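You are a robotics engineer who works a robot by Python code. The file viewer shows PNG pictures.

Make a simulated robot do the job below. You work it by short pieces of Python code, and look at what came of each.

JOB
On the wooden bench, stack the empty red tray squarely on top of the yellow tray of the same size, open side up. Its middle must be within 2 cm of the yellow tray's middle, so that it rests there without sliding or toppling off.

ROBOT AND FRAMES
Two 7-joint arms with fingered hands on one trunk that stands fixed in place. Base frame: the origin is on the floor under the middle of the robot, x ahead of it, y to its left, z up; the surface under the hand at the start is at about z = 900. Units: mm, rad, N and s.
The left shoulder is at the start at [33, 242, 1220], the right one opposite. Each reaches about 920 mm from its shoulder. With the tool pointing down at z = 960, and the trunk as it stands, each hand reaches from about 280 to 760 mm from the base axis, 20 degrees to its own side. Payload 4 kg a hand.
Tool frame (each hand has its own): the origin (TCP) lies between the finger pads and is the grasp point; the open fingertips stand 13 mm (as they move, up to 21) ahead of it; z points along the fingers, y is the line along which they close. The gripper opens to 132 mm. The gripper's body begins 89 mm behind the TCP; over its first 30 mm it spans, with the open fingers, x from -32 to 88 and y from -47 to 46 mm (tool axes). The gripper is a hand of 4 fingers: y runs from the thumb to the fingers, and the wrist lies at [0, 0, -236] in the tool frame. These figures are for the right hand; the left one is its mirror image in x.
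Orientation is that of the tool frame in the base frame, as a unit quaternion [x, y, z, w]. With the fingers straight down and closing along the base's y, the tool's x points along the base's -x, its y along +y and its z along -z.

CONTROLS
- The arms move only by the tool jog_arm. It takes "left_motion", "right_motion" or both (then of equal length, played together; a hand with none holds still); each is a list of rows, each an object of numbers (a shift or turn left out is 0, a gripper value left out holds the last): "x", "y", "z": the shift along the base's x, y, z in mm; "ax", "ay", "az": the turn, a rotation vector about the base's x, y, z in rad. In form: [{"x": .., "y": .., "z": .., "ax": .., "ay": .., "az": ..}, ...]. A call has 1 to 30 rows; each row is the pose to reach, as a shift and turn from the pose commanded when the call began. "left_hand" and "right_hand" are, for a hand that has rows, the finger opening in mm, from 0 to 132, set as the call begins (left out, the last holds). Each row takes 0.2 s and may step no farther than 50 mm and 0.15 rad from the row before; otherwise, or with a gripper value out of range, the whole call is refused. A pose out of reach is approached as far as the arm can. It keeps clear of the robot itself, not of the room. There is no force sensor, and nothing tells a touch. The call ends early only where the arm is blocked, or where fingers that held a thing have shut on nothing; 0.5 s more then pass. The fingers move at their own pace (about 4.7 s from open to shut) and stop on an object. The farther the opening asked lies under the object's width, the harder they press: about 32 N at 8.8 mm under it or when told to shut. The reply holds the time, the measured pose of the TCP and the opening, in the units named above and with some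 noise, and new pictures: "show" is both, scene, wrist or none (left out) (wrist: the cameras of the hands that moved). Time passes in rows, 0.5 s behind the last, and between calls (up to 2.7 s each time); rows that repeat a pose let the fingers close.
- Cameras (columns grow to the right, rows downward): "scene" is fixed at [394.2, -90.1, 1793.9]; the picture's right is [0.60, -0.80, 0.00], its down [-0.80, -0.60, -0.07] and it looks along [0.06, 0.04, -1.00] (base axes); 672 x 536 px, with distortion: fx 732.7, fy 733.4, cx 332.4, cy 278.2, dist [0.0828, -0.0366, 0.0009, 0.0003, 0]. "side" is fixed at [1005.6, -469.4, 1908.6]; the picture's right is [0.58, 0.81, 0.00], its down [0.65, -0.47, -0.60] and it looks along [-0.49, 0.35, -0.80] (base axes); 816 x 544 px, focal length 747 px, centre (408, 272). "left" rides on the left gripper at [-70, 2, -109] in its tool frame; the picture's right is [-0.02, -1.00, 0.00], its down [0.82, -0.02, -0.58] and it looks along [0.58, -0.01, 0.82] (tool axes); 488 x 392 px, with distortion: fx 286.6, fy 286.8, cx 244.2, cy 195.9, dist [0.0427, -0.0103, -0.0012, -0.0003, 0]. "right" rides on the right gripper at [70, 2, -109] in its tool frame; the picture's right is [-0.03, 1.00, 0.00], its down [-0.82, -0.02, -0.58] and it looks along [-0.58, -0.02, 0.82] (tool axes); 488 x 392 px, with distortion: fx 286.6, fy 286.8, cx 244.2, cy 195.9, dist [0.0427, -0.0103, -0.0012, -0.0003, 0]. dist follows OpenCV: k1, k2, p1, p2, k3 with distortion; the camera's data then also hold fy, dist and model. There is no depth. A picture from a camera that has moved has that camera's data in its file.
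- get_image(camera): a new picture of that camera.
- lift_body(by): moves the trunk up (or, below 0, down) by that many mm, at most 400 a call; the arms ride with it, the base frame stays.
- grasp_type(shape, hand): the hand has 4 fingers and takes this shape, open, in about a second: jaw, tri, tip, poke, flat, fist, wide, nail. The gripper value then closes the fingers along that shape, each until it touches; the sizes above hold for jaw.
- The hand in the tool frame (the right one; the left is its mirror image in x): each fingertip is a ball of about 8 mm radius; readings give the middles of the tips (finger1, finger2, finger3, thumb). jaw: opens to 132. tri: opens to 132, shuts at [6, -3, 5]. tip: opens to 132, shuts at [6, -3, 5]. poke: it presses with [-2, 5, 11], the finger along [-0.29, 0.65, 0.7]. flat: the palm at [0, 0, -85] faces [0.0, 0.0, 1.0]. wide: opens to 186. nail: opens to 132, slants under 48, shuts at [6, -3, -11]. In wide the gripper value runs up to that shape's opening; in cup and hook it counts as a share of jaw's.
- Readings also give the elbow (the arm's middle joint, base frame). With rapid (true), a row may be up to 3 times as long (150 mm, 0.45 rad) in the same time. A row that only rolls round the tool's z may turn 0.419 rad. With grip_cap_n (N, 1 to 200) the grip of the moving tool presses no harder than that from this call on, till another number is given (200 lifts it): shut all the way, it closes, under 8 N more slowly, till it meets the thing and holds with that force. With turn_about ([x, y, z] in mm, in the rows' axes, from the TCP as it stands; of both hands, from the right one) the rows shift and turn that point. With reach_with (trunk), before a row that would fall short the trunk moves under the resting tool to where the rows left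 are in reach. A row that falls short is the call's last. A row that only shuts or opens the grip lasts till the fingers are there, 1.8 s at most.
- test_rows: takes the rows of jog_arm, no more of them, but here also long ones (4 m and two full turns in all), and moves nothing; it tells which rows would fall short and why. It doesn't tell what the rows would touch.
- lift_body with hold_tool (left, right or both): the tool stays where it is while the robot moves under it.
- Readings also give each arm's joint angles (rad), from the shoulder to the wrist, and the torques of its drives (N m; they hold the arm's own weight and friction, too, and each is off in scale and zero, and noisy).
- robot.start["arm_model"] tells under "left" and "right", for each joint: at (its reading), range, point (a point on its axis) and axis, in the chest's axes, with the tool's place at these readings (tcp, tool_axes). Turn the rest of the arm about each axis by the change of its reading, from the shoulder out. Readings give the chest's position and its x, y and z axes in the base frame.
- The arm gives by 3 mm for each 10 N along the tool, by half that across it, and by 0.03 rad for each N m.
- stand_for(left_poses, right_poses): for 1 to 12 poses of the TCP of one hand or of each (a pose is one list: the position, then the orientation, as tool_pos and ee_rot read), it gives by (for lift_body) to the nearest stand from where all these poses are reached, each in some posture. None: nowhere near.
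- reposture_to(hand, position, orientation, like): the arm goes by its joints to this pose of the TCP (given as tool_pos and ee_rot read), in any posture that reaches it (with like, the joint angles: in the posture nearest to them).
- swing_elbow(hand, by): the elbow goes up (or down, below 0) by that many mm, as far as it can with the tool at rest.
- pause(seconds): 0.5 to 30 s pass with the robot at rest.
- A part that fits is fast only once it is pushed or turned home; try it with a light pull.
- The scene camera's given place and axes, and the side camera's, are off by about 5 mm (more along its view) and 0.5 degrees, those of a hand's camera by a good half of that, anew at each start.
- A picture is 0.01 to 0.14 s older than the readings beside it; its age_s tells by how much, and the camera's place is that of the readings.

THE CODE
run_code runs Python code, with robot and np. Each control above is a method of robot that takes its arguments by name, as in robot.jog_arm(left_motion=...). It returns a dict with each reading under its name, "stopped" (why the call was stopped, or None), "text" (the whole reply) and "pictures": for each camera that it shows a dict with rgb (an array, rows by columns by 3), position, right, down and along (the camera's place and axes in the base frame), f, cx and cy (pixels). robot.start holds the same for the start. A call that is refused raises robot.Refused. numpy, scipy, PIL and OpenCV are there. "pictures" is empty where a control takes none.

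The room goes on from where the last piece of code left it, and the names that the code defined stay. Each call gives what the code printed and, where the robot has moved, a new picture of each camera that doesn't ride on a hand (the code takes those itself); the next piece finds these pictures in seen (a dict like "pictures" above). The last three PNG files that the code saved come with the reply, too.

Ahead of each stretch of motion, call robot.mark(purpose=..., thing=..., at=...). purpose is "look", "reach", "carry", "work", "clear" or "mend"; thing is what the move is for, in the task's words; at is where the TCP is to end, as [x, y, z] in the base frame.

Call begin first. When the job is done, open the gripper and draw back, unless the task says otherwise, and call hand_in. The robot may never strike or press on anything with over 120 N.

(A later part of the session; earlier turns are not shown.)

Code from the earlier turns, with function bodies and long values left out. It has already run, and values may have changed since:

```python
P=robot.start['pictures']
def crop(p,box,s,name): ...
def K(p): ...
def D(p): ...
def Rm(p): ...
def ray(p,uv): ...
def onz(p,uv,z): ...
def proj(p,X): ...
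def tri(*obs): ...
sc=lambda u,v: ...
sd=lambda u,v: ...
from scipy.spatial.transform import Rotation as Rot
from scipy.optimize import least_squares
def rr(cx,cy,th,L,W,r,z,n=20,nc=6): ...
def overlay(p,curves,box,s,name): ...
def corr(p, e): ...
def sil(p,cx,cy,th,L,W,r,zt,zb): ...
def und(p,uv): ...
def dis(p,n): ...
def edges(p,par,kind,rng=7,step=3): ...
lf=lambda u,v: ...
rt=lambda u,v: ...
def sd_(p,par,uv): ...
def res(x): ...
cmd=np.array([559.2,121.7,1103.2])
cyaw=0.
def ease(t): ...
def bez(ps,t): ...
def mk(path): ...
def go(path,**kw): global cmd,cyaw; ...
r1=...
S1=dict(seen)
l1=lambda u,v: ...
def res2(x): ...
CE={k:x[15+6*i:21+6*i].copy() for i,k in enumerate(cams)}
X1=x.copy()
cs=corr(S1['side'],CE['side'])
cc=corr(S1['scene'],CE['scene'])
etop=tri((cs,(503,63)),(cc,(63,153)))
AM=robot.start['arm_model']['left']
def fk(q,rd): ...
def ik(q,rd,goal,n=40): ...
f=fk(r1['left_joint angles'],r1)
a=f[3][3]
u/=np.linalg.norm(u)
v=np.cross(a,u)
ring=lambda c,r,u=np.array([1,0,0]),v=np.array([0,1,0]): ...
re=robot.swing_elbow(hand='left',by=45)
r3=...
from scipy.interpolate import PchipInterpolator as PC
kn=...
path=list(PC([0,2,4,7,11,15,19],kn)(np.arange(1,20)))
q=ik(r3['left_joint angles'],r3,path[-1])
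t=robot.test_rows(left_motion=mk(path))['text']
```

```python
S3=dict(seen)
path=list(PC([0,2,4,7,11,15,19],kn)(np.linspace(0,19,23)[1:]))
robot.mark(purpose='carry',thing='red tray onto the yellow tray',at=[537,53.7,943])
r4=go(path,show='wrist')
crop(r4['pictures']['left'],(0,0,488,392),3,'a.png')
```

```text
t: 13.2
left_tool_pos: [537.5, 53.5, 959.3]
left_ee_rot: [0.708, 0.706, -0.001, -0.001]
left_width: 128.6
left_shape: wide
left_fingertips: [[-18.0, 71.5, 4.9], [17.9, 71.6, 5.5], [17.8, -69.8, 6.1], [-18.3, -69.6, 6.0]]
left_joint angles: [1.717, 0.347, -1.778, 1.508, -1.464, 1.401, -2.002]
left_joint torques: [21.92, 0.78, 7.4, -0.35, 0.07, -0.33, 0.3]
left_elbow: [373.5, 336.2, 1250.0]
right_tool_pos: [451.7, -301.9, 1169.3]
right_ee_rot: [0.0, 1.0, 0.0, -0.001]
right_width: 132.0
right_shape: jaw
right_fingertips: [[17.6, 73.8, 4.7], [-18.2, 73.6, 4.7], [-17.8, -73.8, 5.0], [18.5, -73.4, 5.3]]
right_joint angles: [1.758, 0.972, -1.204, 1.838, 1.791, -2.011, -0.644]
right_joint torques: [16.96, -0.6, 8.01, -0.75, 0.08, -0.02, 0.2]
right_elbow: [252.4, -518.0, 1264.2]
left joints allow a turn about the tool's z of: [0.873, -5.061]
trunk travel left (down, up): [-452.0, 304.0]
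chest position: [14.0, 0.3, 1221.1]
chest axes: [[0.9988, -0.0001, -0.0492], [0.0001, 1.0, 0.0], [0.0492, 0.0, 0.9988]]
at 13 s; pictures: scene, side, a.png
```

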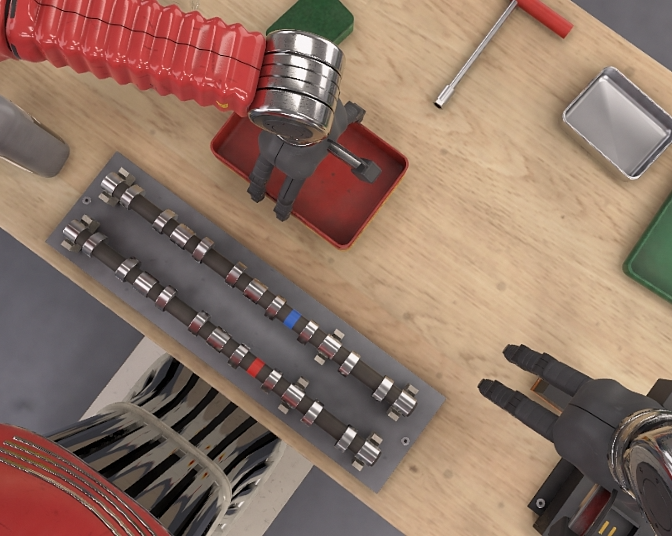

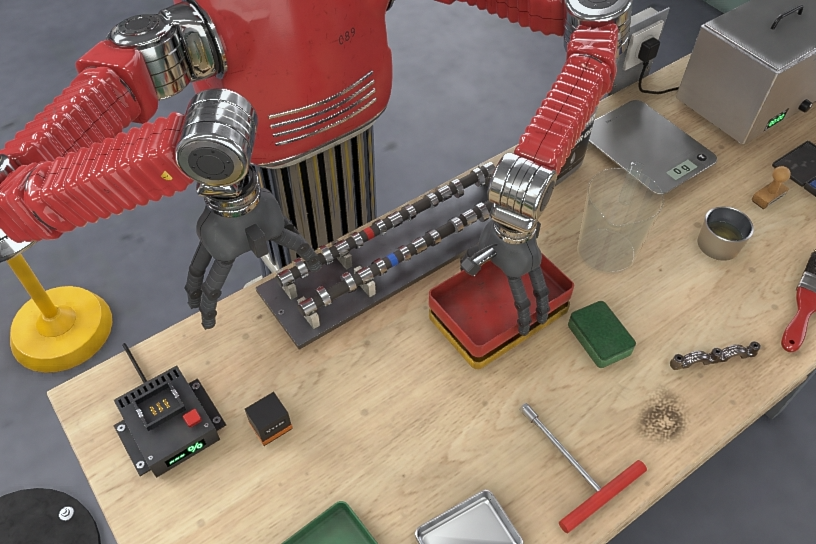

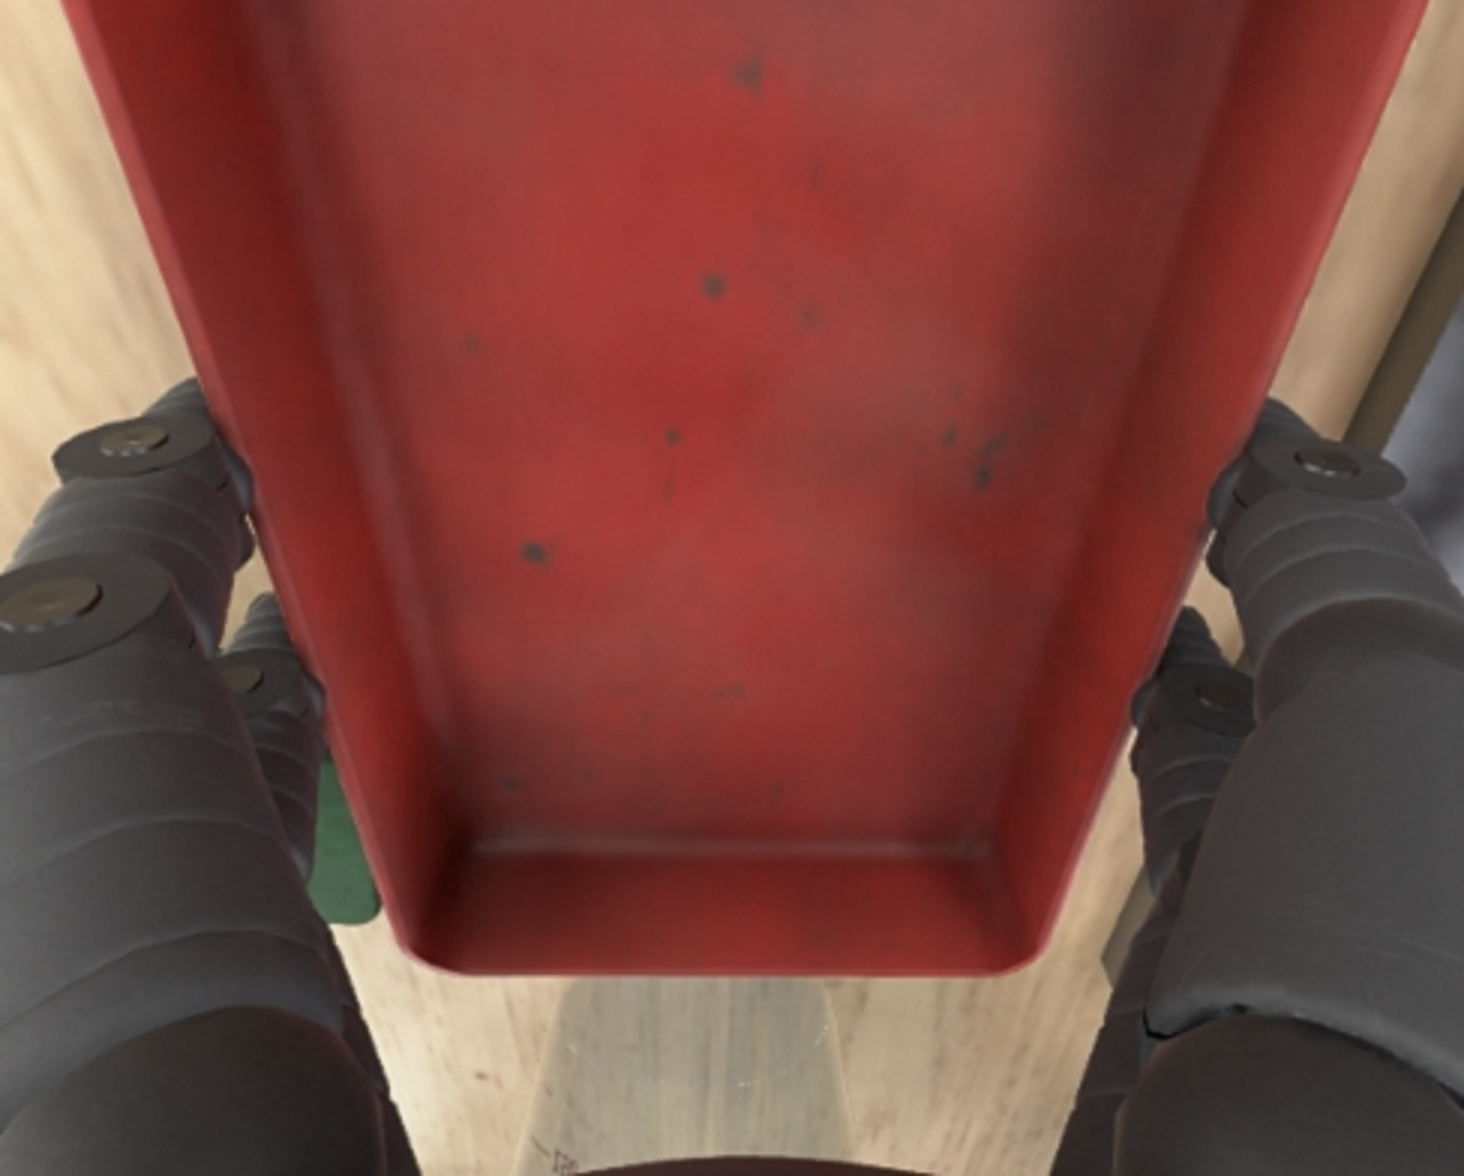

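```python
S4=dict(seen)
cc=corr(S4['scene'],CE['scene']);cs=corr(S4['side'],CE['side'])
def fit(p,par,kind,zb):
    e=edges(p,list(par)+[zb],kind,rng=5,step=2)
    s=least_squares(lambda v:sd_(p,[*v,12,par[6],zb],e),par[:5],loss='soft_l1',f_scale=.4,x_scale=[1,1,.01,1,1])
    return s.x,np.degrees(s.x[2]),len(e),np.std(s.fun)
zr=931.6+959.3-926.9
fr=fit(cc,[537,53,np.pi/2,200,130,12,zr],'r',zr-28);print('red',fr)
for S in (P,S1,S3): print('yel',fit(corr(S['scene'],CE['scene']),X1[7:14],'y',904))
print('red0',fit(corr(P['scene'],CE['scene']),X1[:7],'r',904))
print('red gripped',fit(corr(S3['scene'],CE['scene']),X1[:7],'r',904))
cur=[(rr(*fr[0],12,zr)[0],(0,255,255)),(rr(*fr[0],12,zr-32)[0],(0,255,0)),(rr(*fr[0],12,917)[0],(255,255,255)),(rr(*X1[7:14])[0],(0,0,255))]
overlay(cs,cur,(420,245,590,380),8,'a.png');crop(S4['side'],(420,245,590,380),8,'b.png')
R4=robot.get_image(camera='right')['pictures']['right'];overlay(corr(R4,CE['right']),cur,(388,40,488,200),7,'c.png')
```

```text
red (array([535.9 ,  52.72,   1.57, 199.8 , 129.48]), np.float64(89.89966107312904), 170, np.float64(0.23496563031455642))
yel (array([536.77,  53.2 ,   1.57, 202.71, 128.58]), np.float64(89.85072501694103), 238, np.float64(0.891728564008538))
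yel (array([537.68,  51.42,   1.56, 200.34, 127.46]), np.float64(89.41395418868403), 123, np.float64(1.226455570967659))
yel (array([538.03,  52.66,   1.56, 200.14, 127.14]), np.float64(89.15534002870133), 127, np.float64(1.2331190968216896))
red0 (array([ 522.37, -148.92,   -0.25,  199.42,  130.03]), np.float64(-14.47580426936541), 221, np.float64(0.6943059984274542))
red gripped (array([ 522.71, -146.95,   -0.25,  199.41,  129.86]), np.float64(-14.237433535616328), 111, np.float64(0.4042975377423651))
at 13 s; pictures: a.png, b.png, c.png
```

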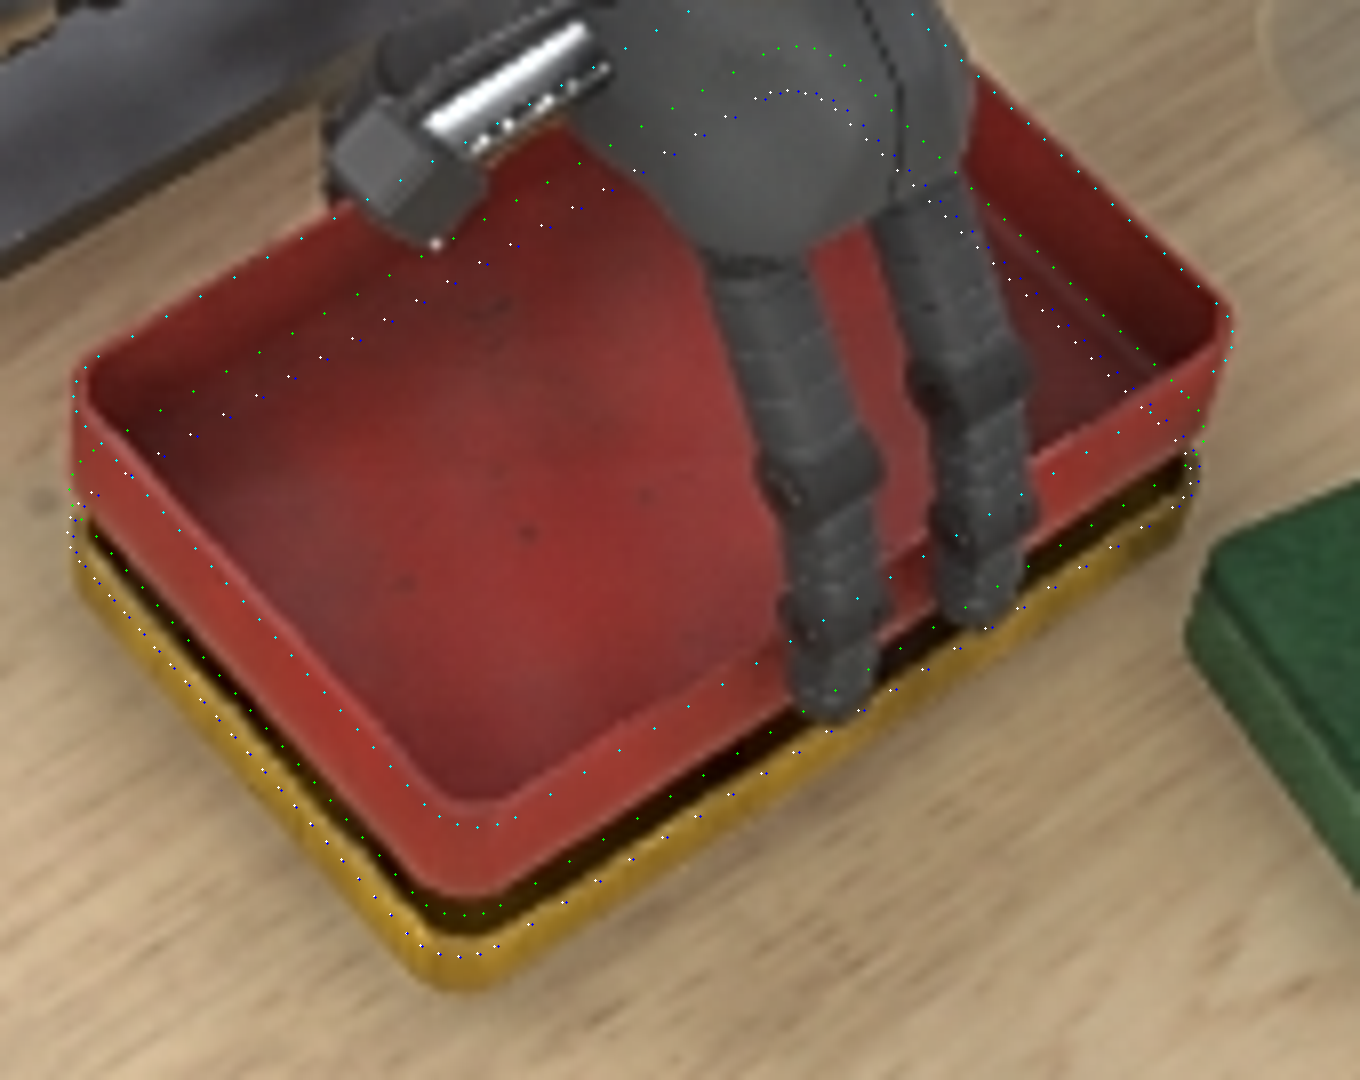

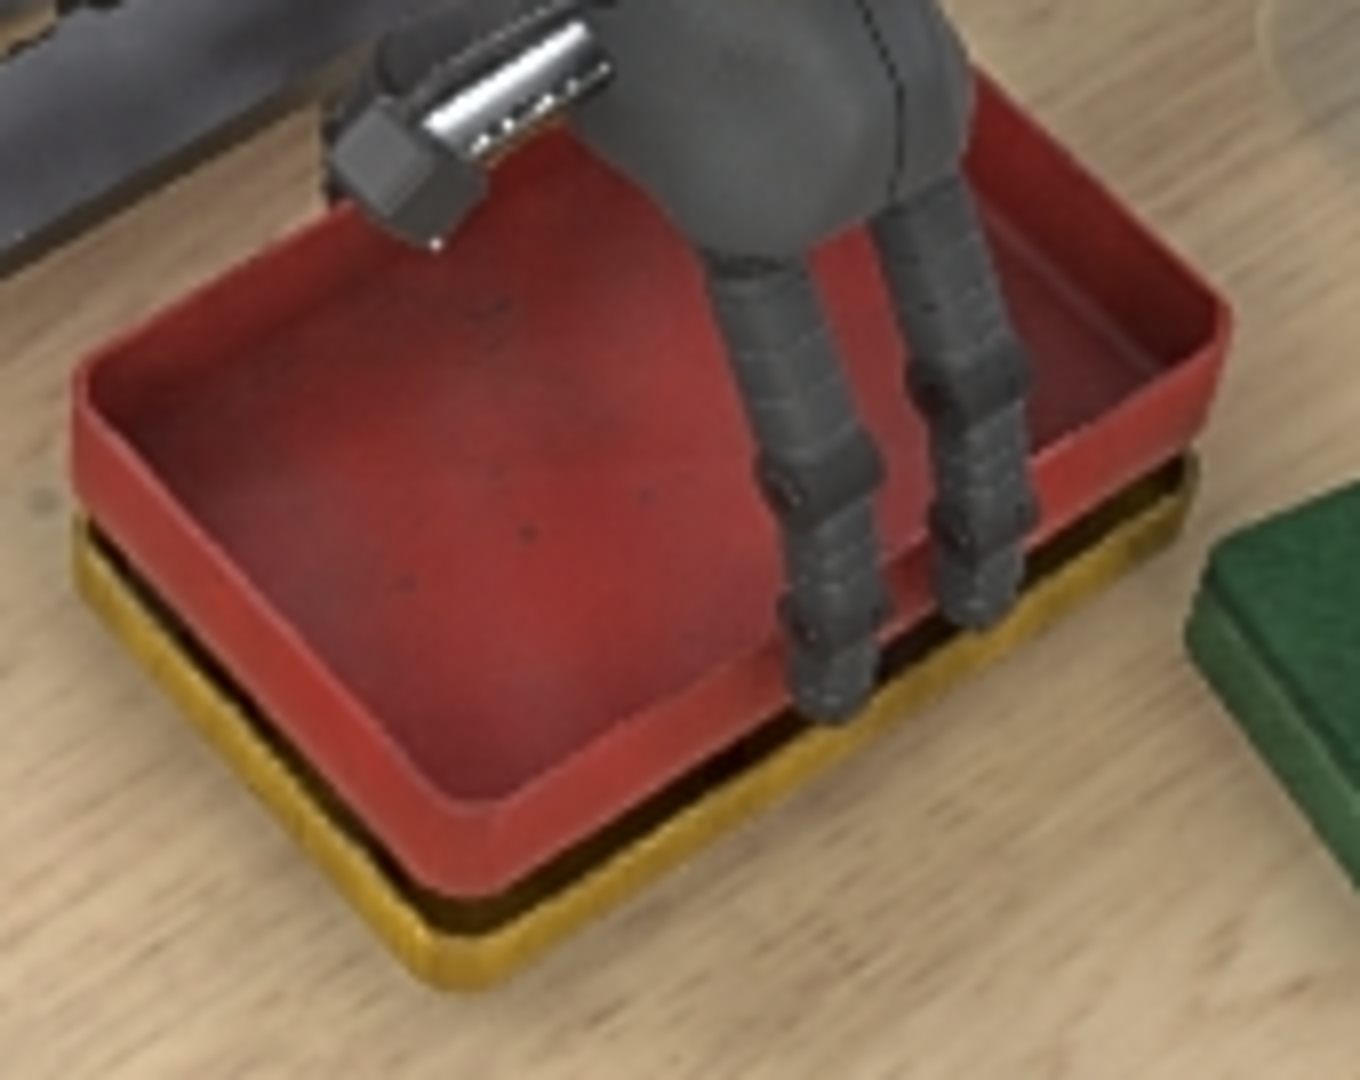

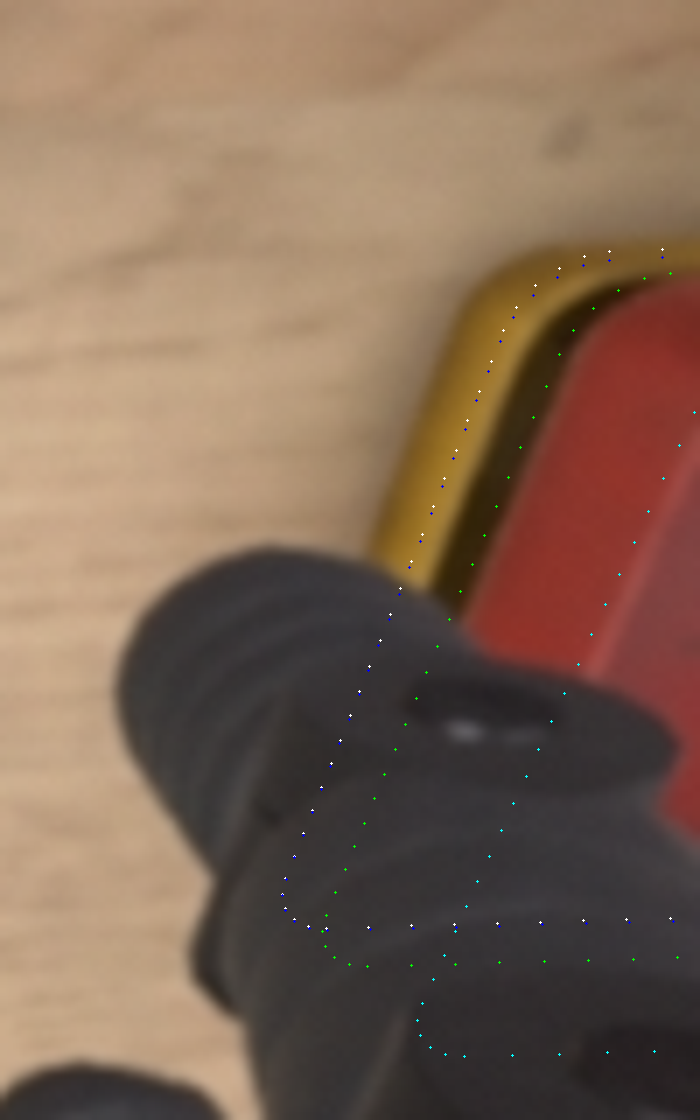

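```python
robot.mark(purpose='carry',thing='red tray onto the yellow tray',at=[538.7,53.8,944])
path=[bez([[*cmd,cyaw],[539.1,53.9,951,-90.2],[539.1,53.9,943.5,-90.2]],t) for t in (.2,.52,.78,.93,1)]
r5=go(path,show='both')
crop(r5['pictures']['left'],(0,0,488,392),3,'a.png')
crop(robot.get_image(camera='side')['pictures']['side'],(420,245,590,380),8,'b.png')
crop(robot.get_image(camera='right')['pictures']['right'],(388,40,488,200),7,'c.png')
```

```text
t: 14.5
left_tool_pos: [538.5, 53.1, 948.5]
left_ee_rot: [0.707, 0.707, -0.004, -0.001]
left_width: 128.6
left_shape: wide
left_fingertips: [[-18.0, 71.5, 4.9], [17.9, 71.6, 5.5], [17.8, -69.8, 6.1], [-18.3, -69.6, 6.0]]
left_joint angles: [1.696, 0.342, -1.785, 1.496, -1.475, 1.389, -2.007]
left_joint torques: [18.7, 0.2, 5.56, 0.48, 0.09, -0.34, 0.34]
left_elbow: [376.1, 334.8, 1240.0]
right_tool_pos: [451.6, -301.9, 1169.3]
right_ee_rot: [0.0, 1.0, 0.0, -0.001]
right_width: 132.0
right_shape: jaw
right_fingertips: [[17.6, 73.8, 4.7], [-18.2, 73.6, 4.7], [-17.8, -73.8, 5.0], [18.5, -73.4, 5.3]]
right_joint angles: [1.756, 0.974, -1.204, 1.838, 1.789, -2.009, -0.644]
right_joint torques: [16.73, -0.86, 8.0, -0.79, 0.08, -0.04, 0.18]
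right_elbow: [252.4, -518.0, 1264.2]
left joints allow a turn about the tool's z of: [0.873, -5.061]
trunk travel left (down, up): [-452.0, 304.0]
chest position: [13.9, 0.3, 1221.2]
chest axes: [[0.9988, -0.0001, -0.049], [0.0001, 1.0, 0.0], [0.049, 0.0, 0.9988]]
at 15 s; pictures: scene, side, a.png, b.png, c.png
```

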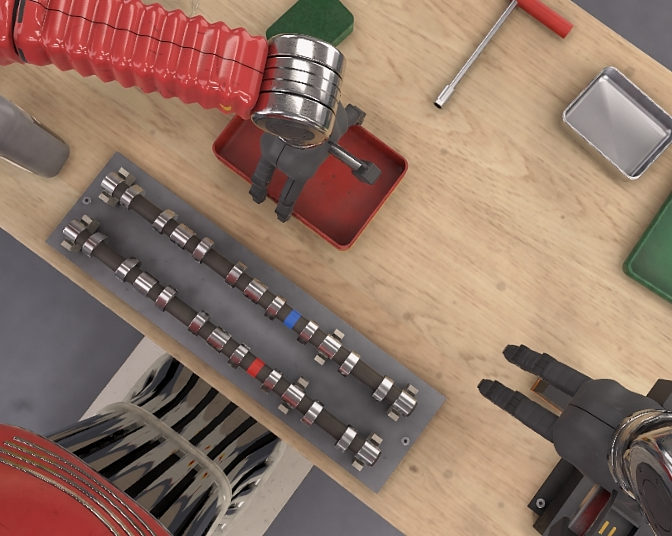

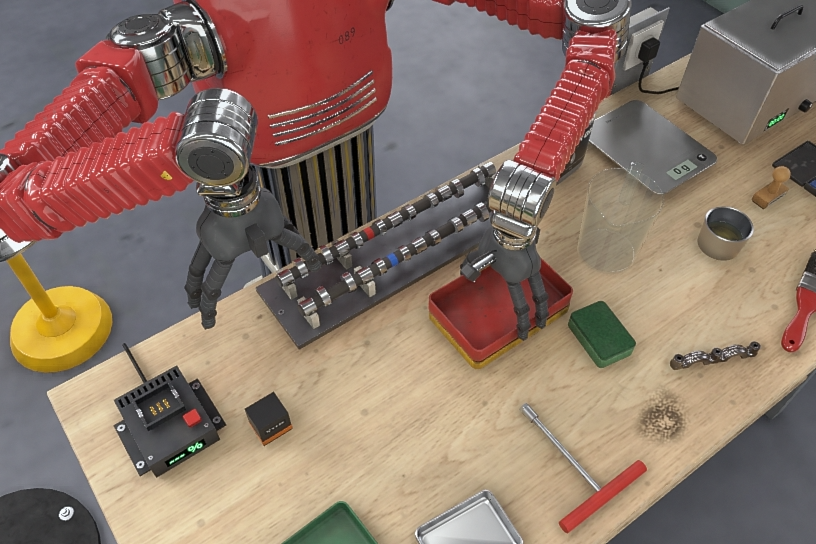

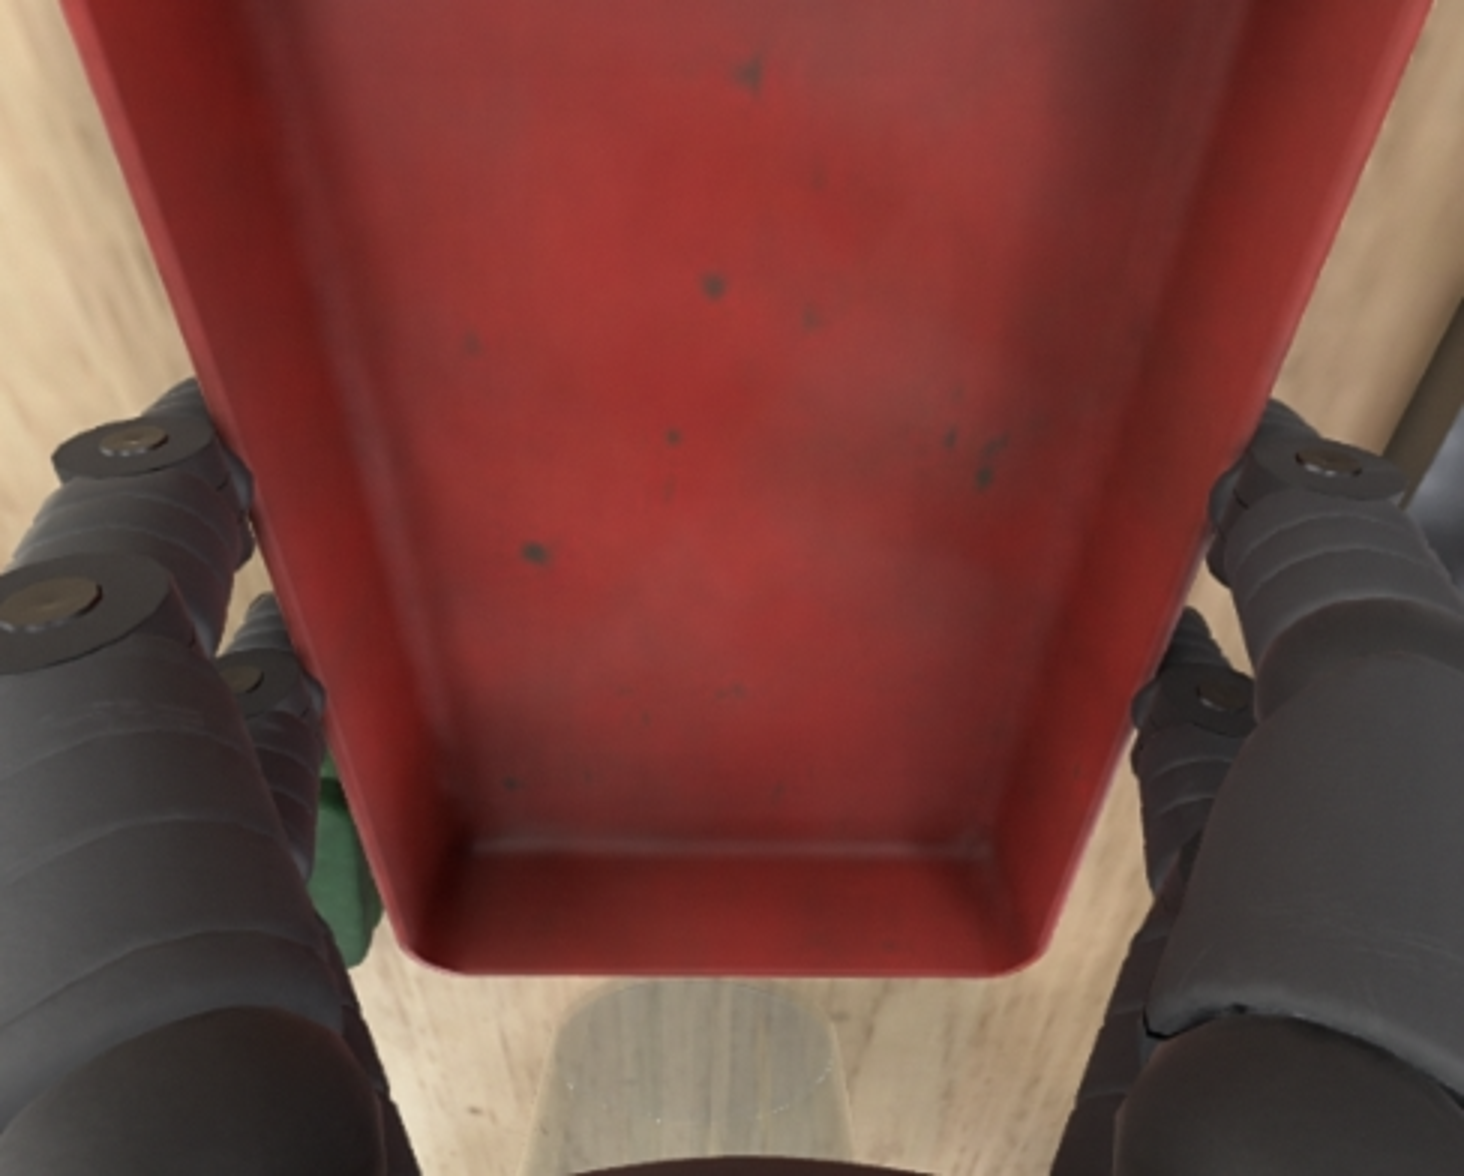

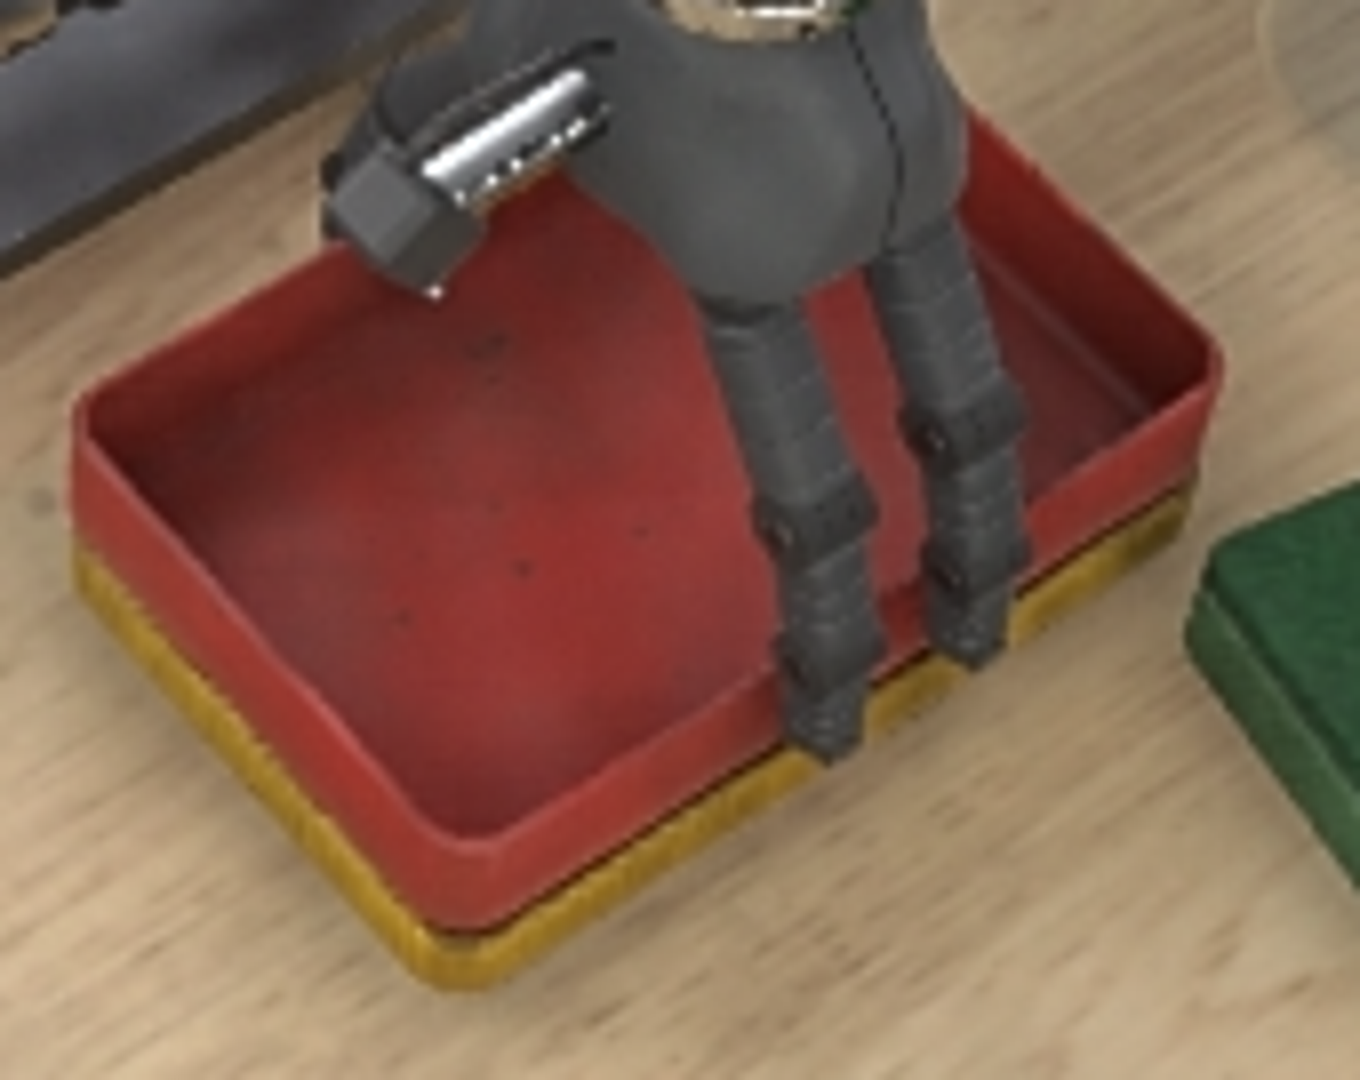

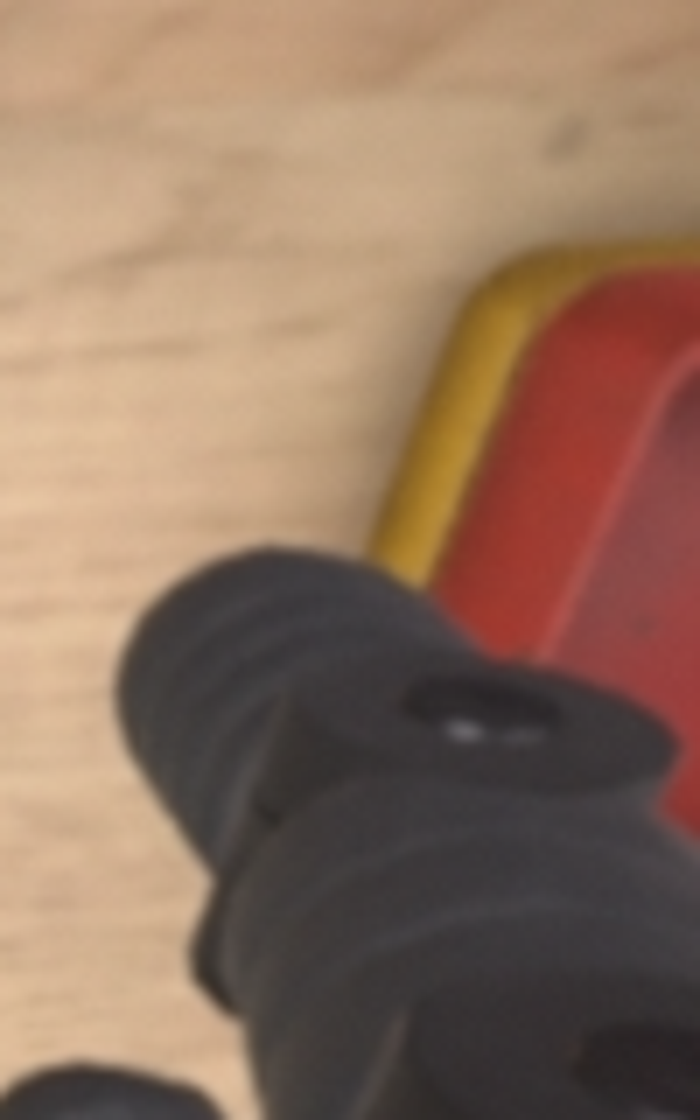

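```python
robot.mark(purpose='clear',thing='red tray',at=[539,54,1085])
r6=go([np.r_[cmd,cyaw]],left_hand=156,show='wrist')
crop(r6['pictures']['left'],(0,0,488,392),2,'a.png')
if r6['left_width']>146:
    path=[bez([[*cmd,cyaw],[539.1,53.9,1085,cyaw]],ease(t)) for t in np.linspace(0,1,9)[1:]]
    r7=go(path,show='both')
    crop(r7['pictures']['left'],(0,0,488,392),2,'b.png')
    crop(robot.get_image(camera='side')['pictures']['side'],(420,245,590,380),8,'c.png')
```

```text
t: 16.1
left_tool_pos: [539.0, 52.2, 943.9]
left_ee_rot: [0.708, 0.706, -0.001, 0.001]
left_width: 157.3
left_shape: wide
left_fingertips: [[-17.1, 86.3, -2.1], [18.7, 86.1, -3.1], [18.2, -86.3, -2.3], [-17.8, -85.7, -1.9]]
left_joint angles: [1.693, 0.342, -1.789, 1.497, -1.484, 1.382, -2.004]
left_joint torques: [22.19, 0.56, 7.41, 0.0, 0.13, -0.19, 0.32]
left_elbow: [372.7, 332.0, 1243.2]
right_tool_pos: [451.8, -301.9, 1169.4]
right_ee_rot: [0.0, 1.0, 0.0, -0.001]
right_width: 132.0
right_shape: jaw
right_fingertips: [[17.6, 73.8, 4.7], [-18.2, 73.6, 4.7], [-17.8, -73.8, 5.0], [18.5, -73.4, 5.3]]
right_joint angles: [1.758, 0.972, -1.204, 1.838, 1.791, -2.011, -0.644]
right_joint torques: [16.82, -0.93, 7.92, -0.62, 0.1, -0.05, 0.19]
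right_elbow: [252.4, -518.0, 1264.2]
left joints allow a turn about the tool's z of: [0.873, -5.061]
trunk travel left (down, up): [-452.0, 304.0]
chest position: [14.1, 0.2, 1221.1]
chest axes: [[0.9988, -0.0001, -0.0493], [0.0001, 1.0, 0.0001], [0.0493, -0.0001, 0.9988]]
t: 18.2
left_tool_pos: [536.8, 53.8, 1086.6]
left_ee_rot: [0.708, 0.706, -0.001, 0.001]
left_width: 157.4
left_shape: wide
left_fingertips: [[-17.1, 86.3, -2.1], [18.7, 86.1, -3.1], [18.2, -86.3, -2.3], [-17.8, -85.7, -1.9]]
left_joint angles: [1.878, 0.346, -1.67, 1.463, -1.323, 1.587, -2.035]
left_joint torques: [20.72, 0.64, 7.14, -1.2, 0.1, -0.28, 0.32]
left_elbow: [364.1, 334.9, 1311.4]
right_tool_pos: [451.5, -301.9, 1169.4]
right_ee_rot: [0.0, 1.0, 0.0, -0.001]
right_width: 132.0
right_shape: jaw
right_fingertips: [[17.6, 73.8, 4.7], [-18.2, 73.6, 4.7], [-17.8, -73.8, 5.0], [18.5, -73.4, 5.3]]
right_joint angles: [1.749, 0.976, -1.206, 1.841, 1.785, -2.004, -0.644]
right_joint torques: [17.4, -1.09, 8.02, -0.58, 0.07, -0.03, 0.17]
right_elbow: [249.6, -521.9, 1267.7]
left joints allow a turn about the tool's z of: [0.873, -5.411]
trunk travel left (down, up): [-452.0, 304.0]
chest position: [13.7, -0.3, 1225.1]
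chest axes: [[0.9989, -0.0001, -0.0474], [0.0001, 1.0, 0.0], [0.0474, 0.0, 0.9989]]
at 18 s; pictures: scene, side, a.png, b.png, c.png
```

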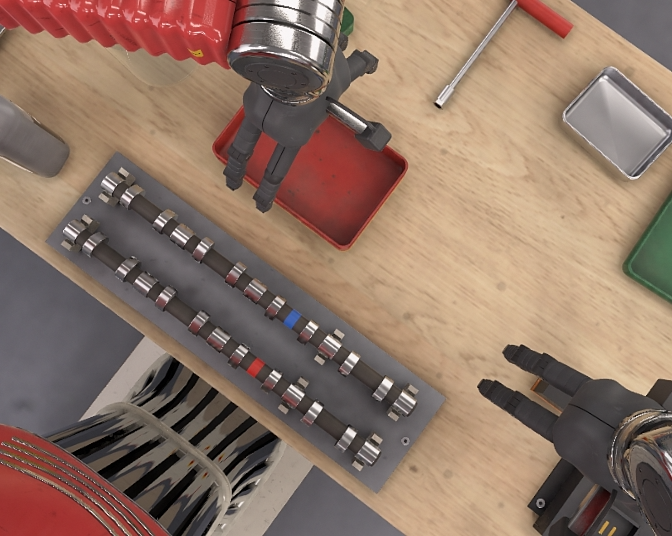

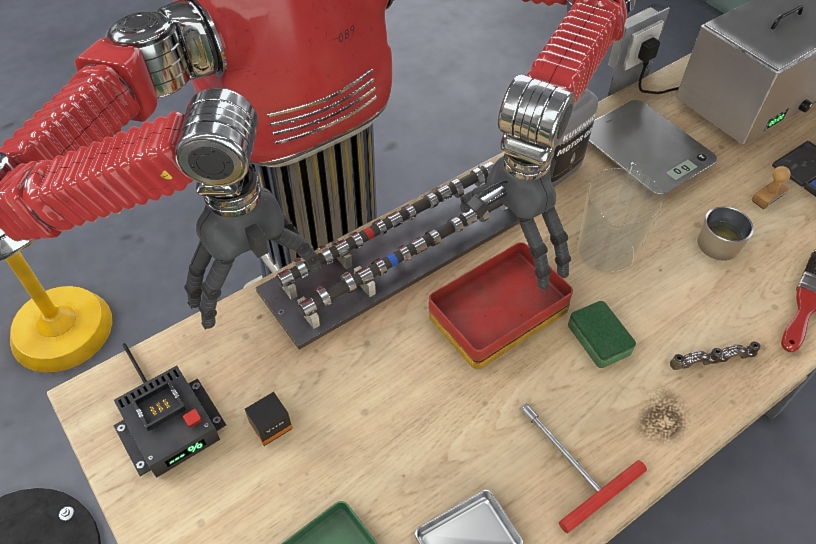

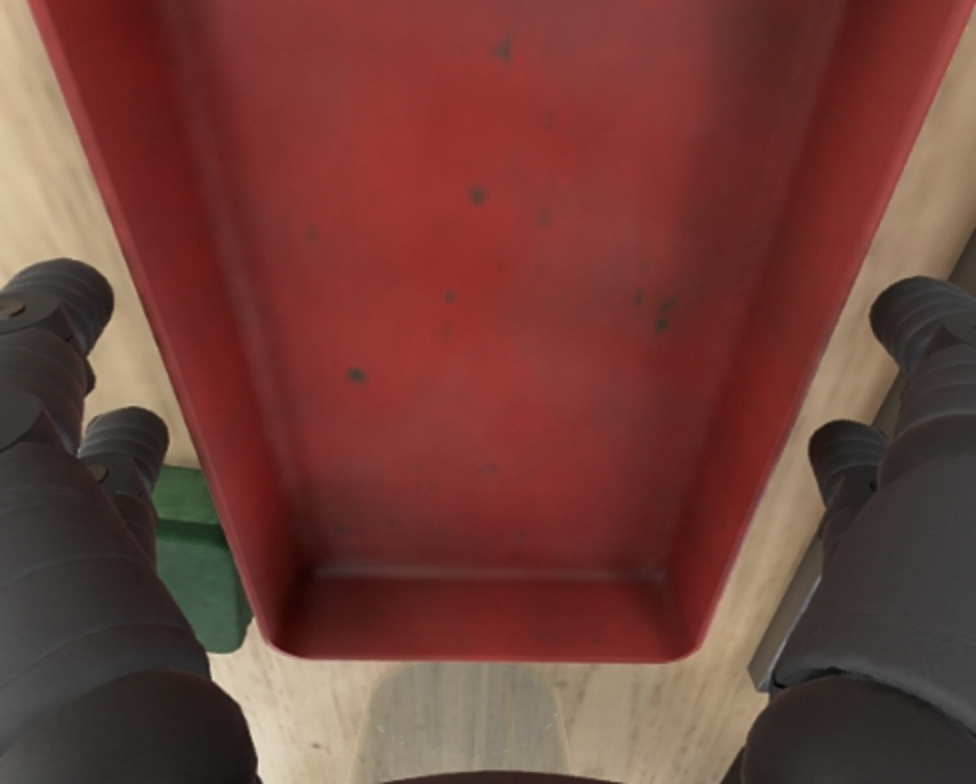

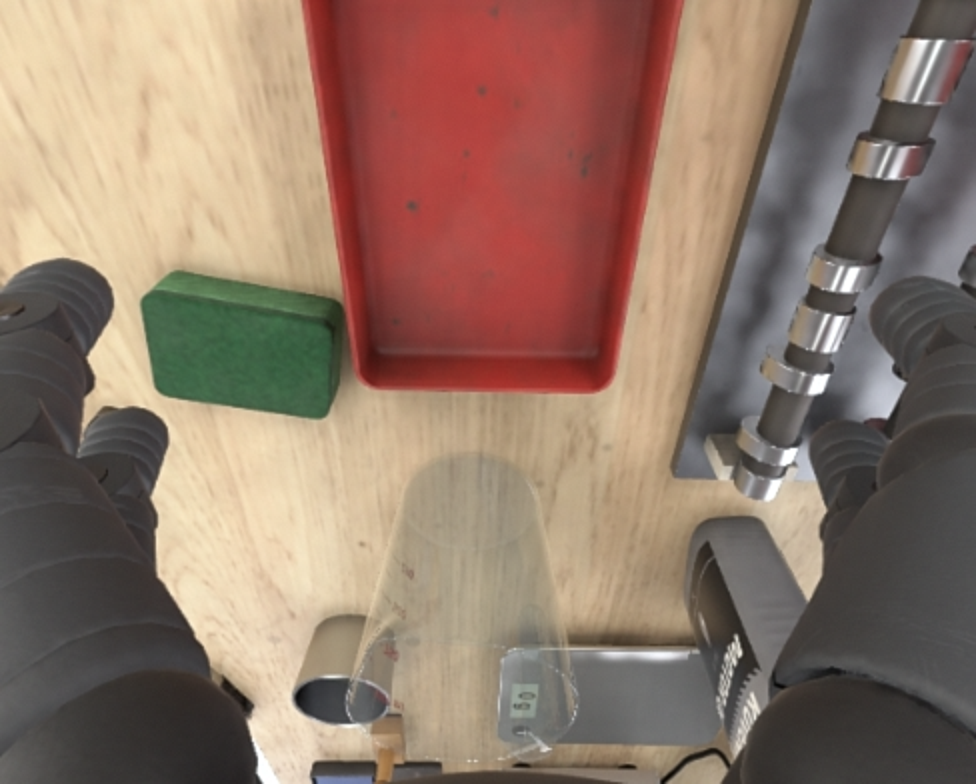

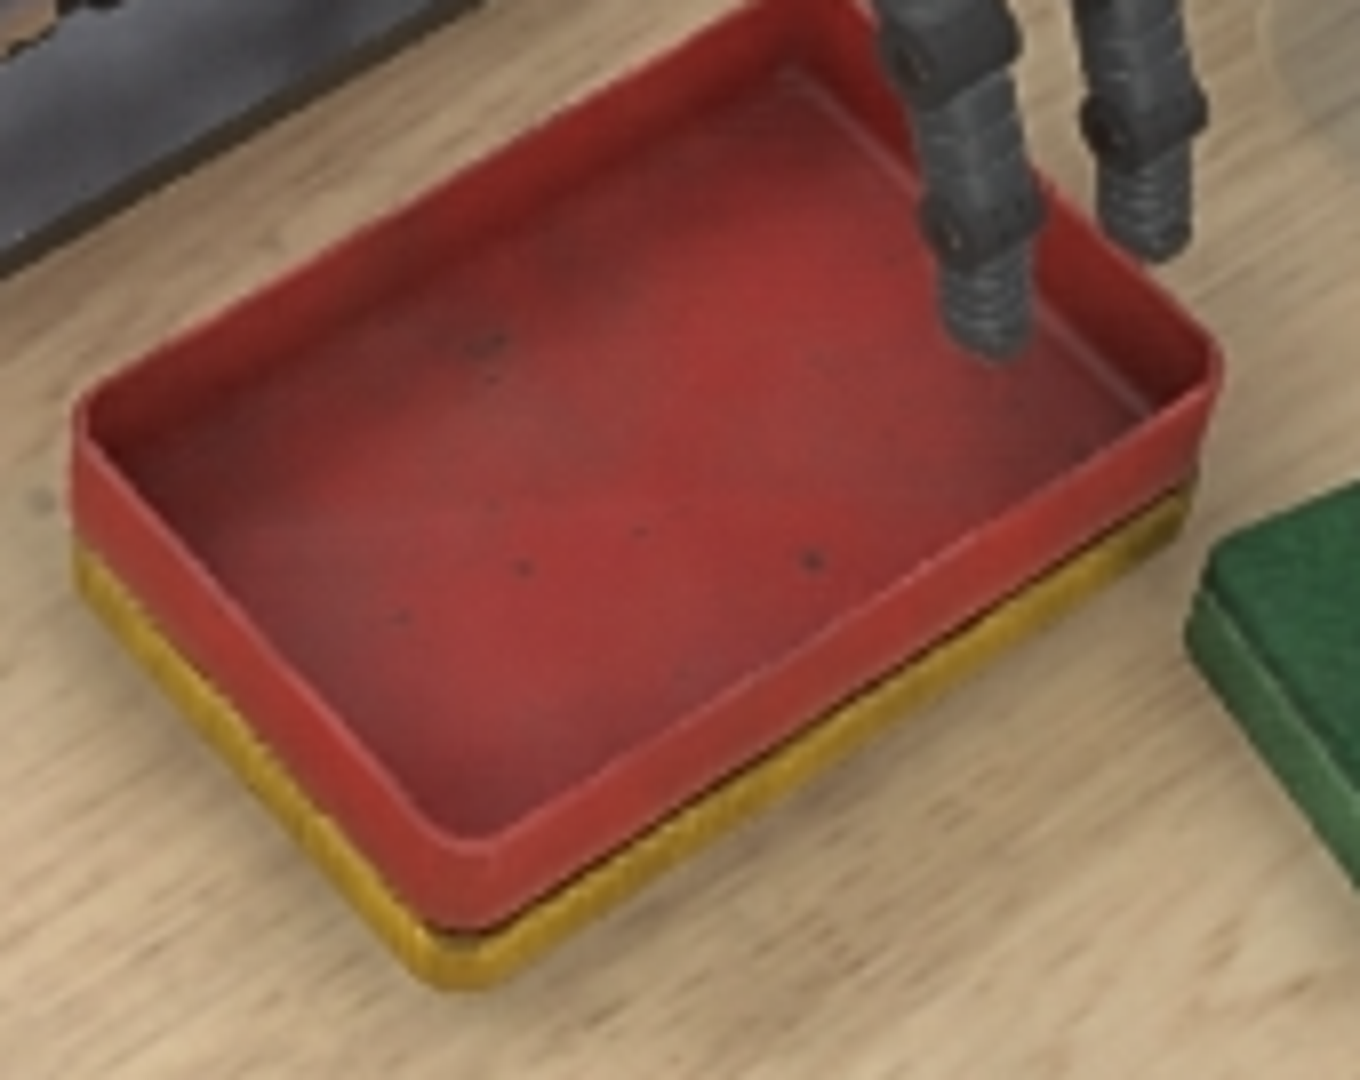

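```python
g=robot.get_image(camera='scene')
for t,p in ((r7['t'],r7['pictures']['scene']),(g.get('t'),g['pictures']['scene'])):
    f=fit(corr(p,CE['scene']),[537,53,np.pi/2,200,130,12,953.5],'r',925)
    print(t,f,'offset',f[0][:2]-X1[7:9],'turn',f[1]-np.degrees(X1[9]))
```

```text
18.2 (array([536.52,  52.63,   1.57, 199.75, 129.25]), np.float64(89.90065486284954), 156, np.float64(0.17062037895983873)) offset [-0.4  -1.06] turn 0.048808206824489275
None (array([536.52,  52.63,   1.57, 199.75, 129.25]), np.float64(89.90246706385086), 157, np.float64(0.1705748308034147)) offset [-0.4  -1.06] turn 0.05062040782581789
at 18 s; pictures: none, as the robot has not moved
```

Request:
hand_in()

```text
Handed in.
```

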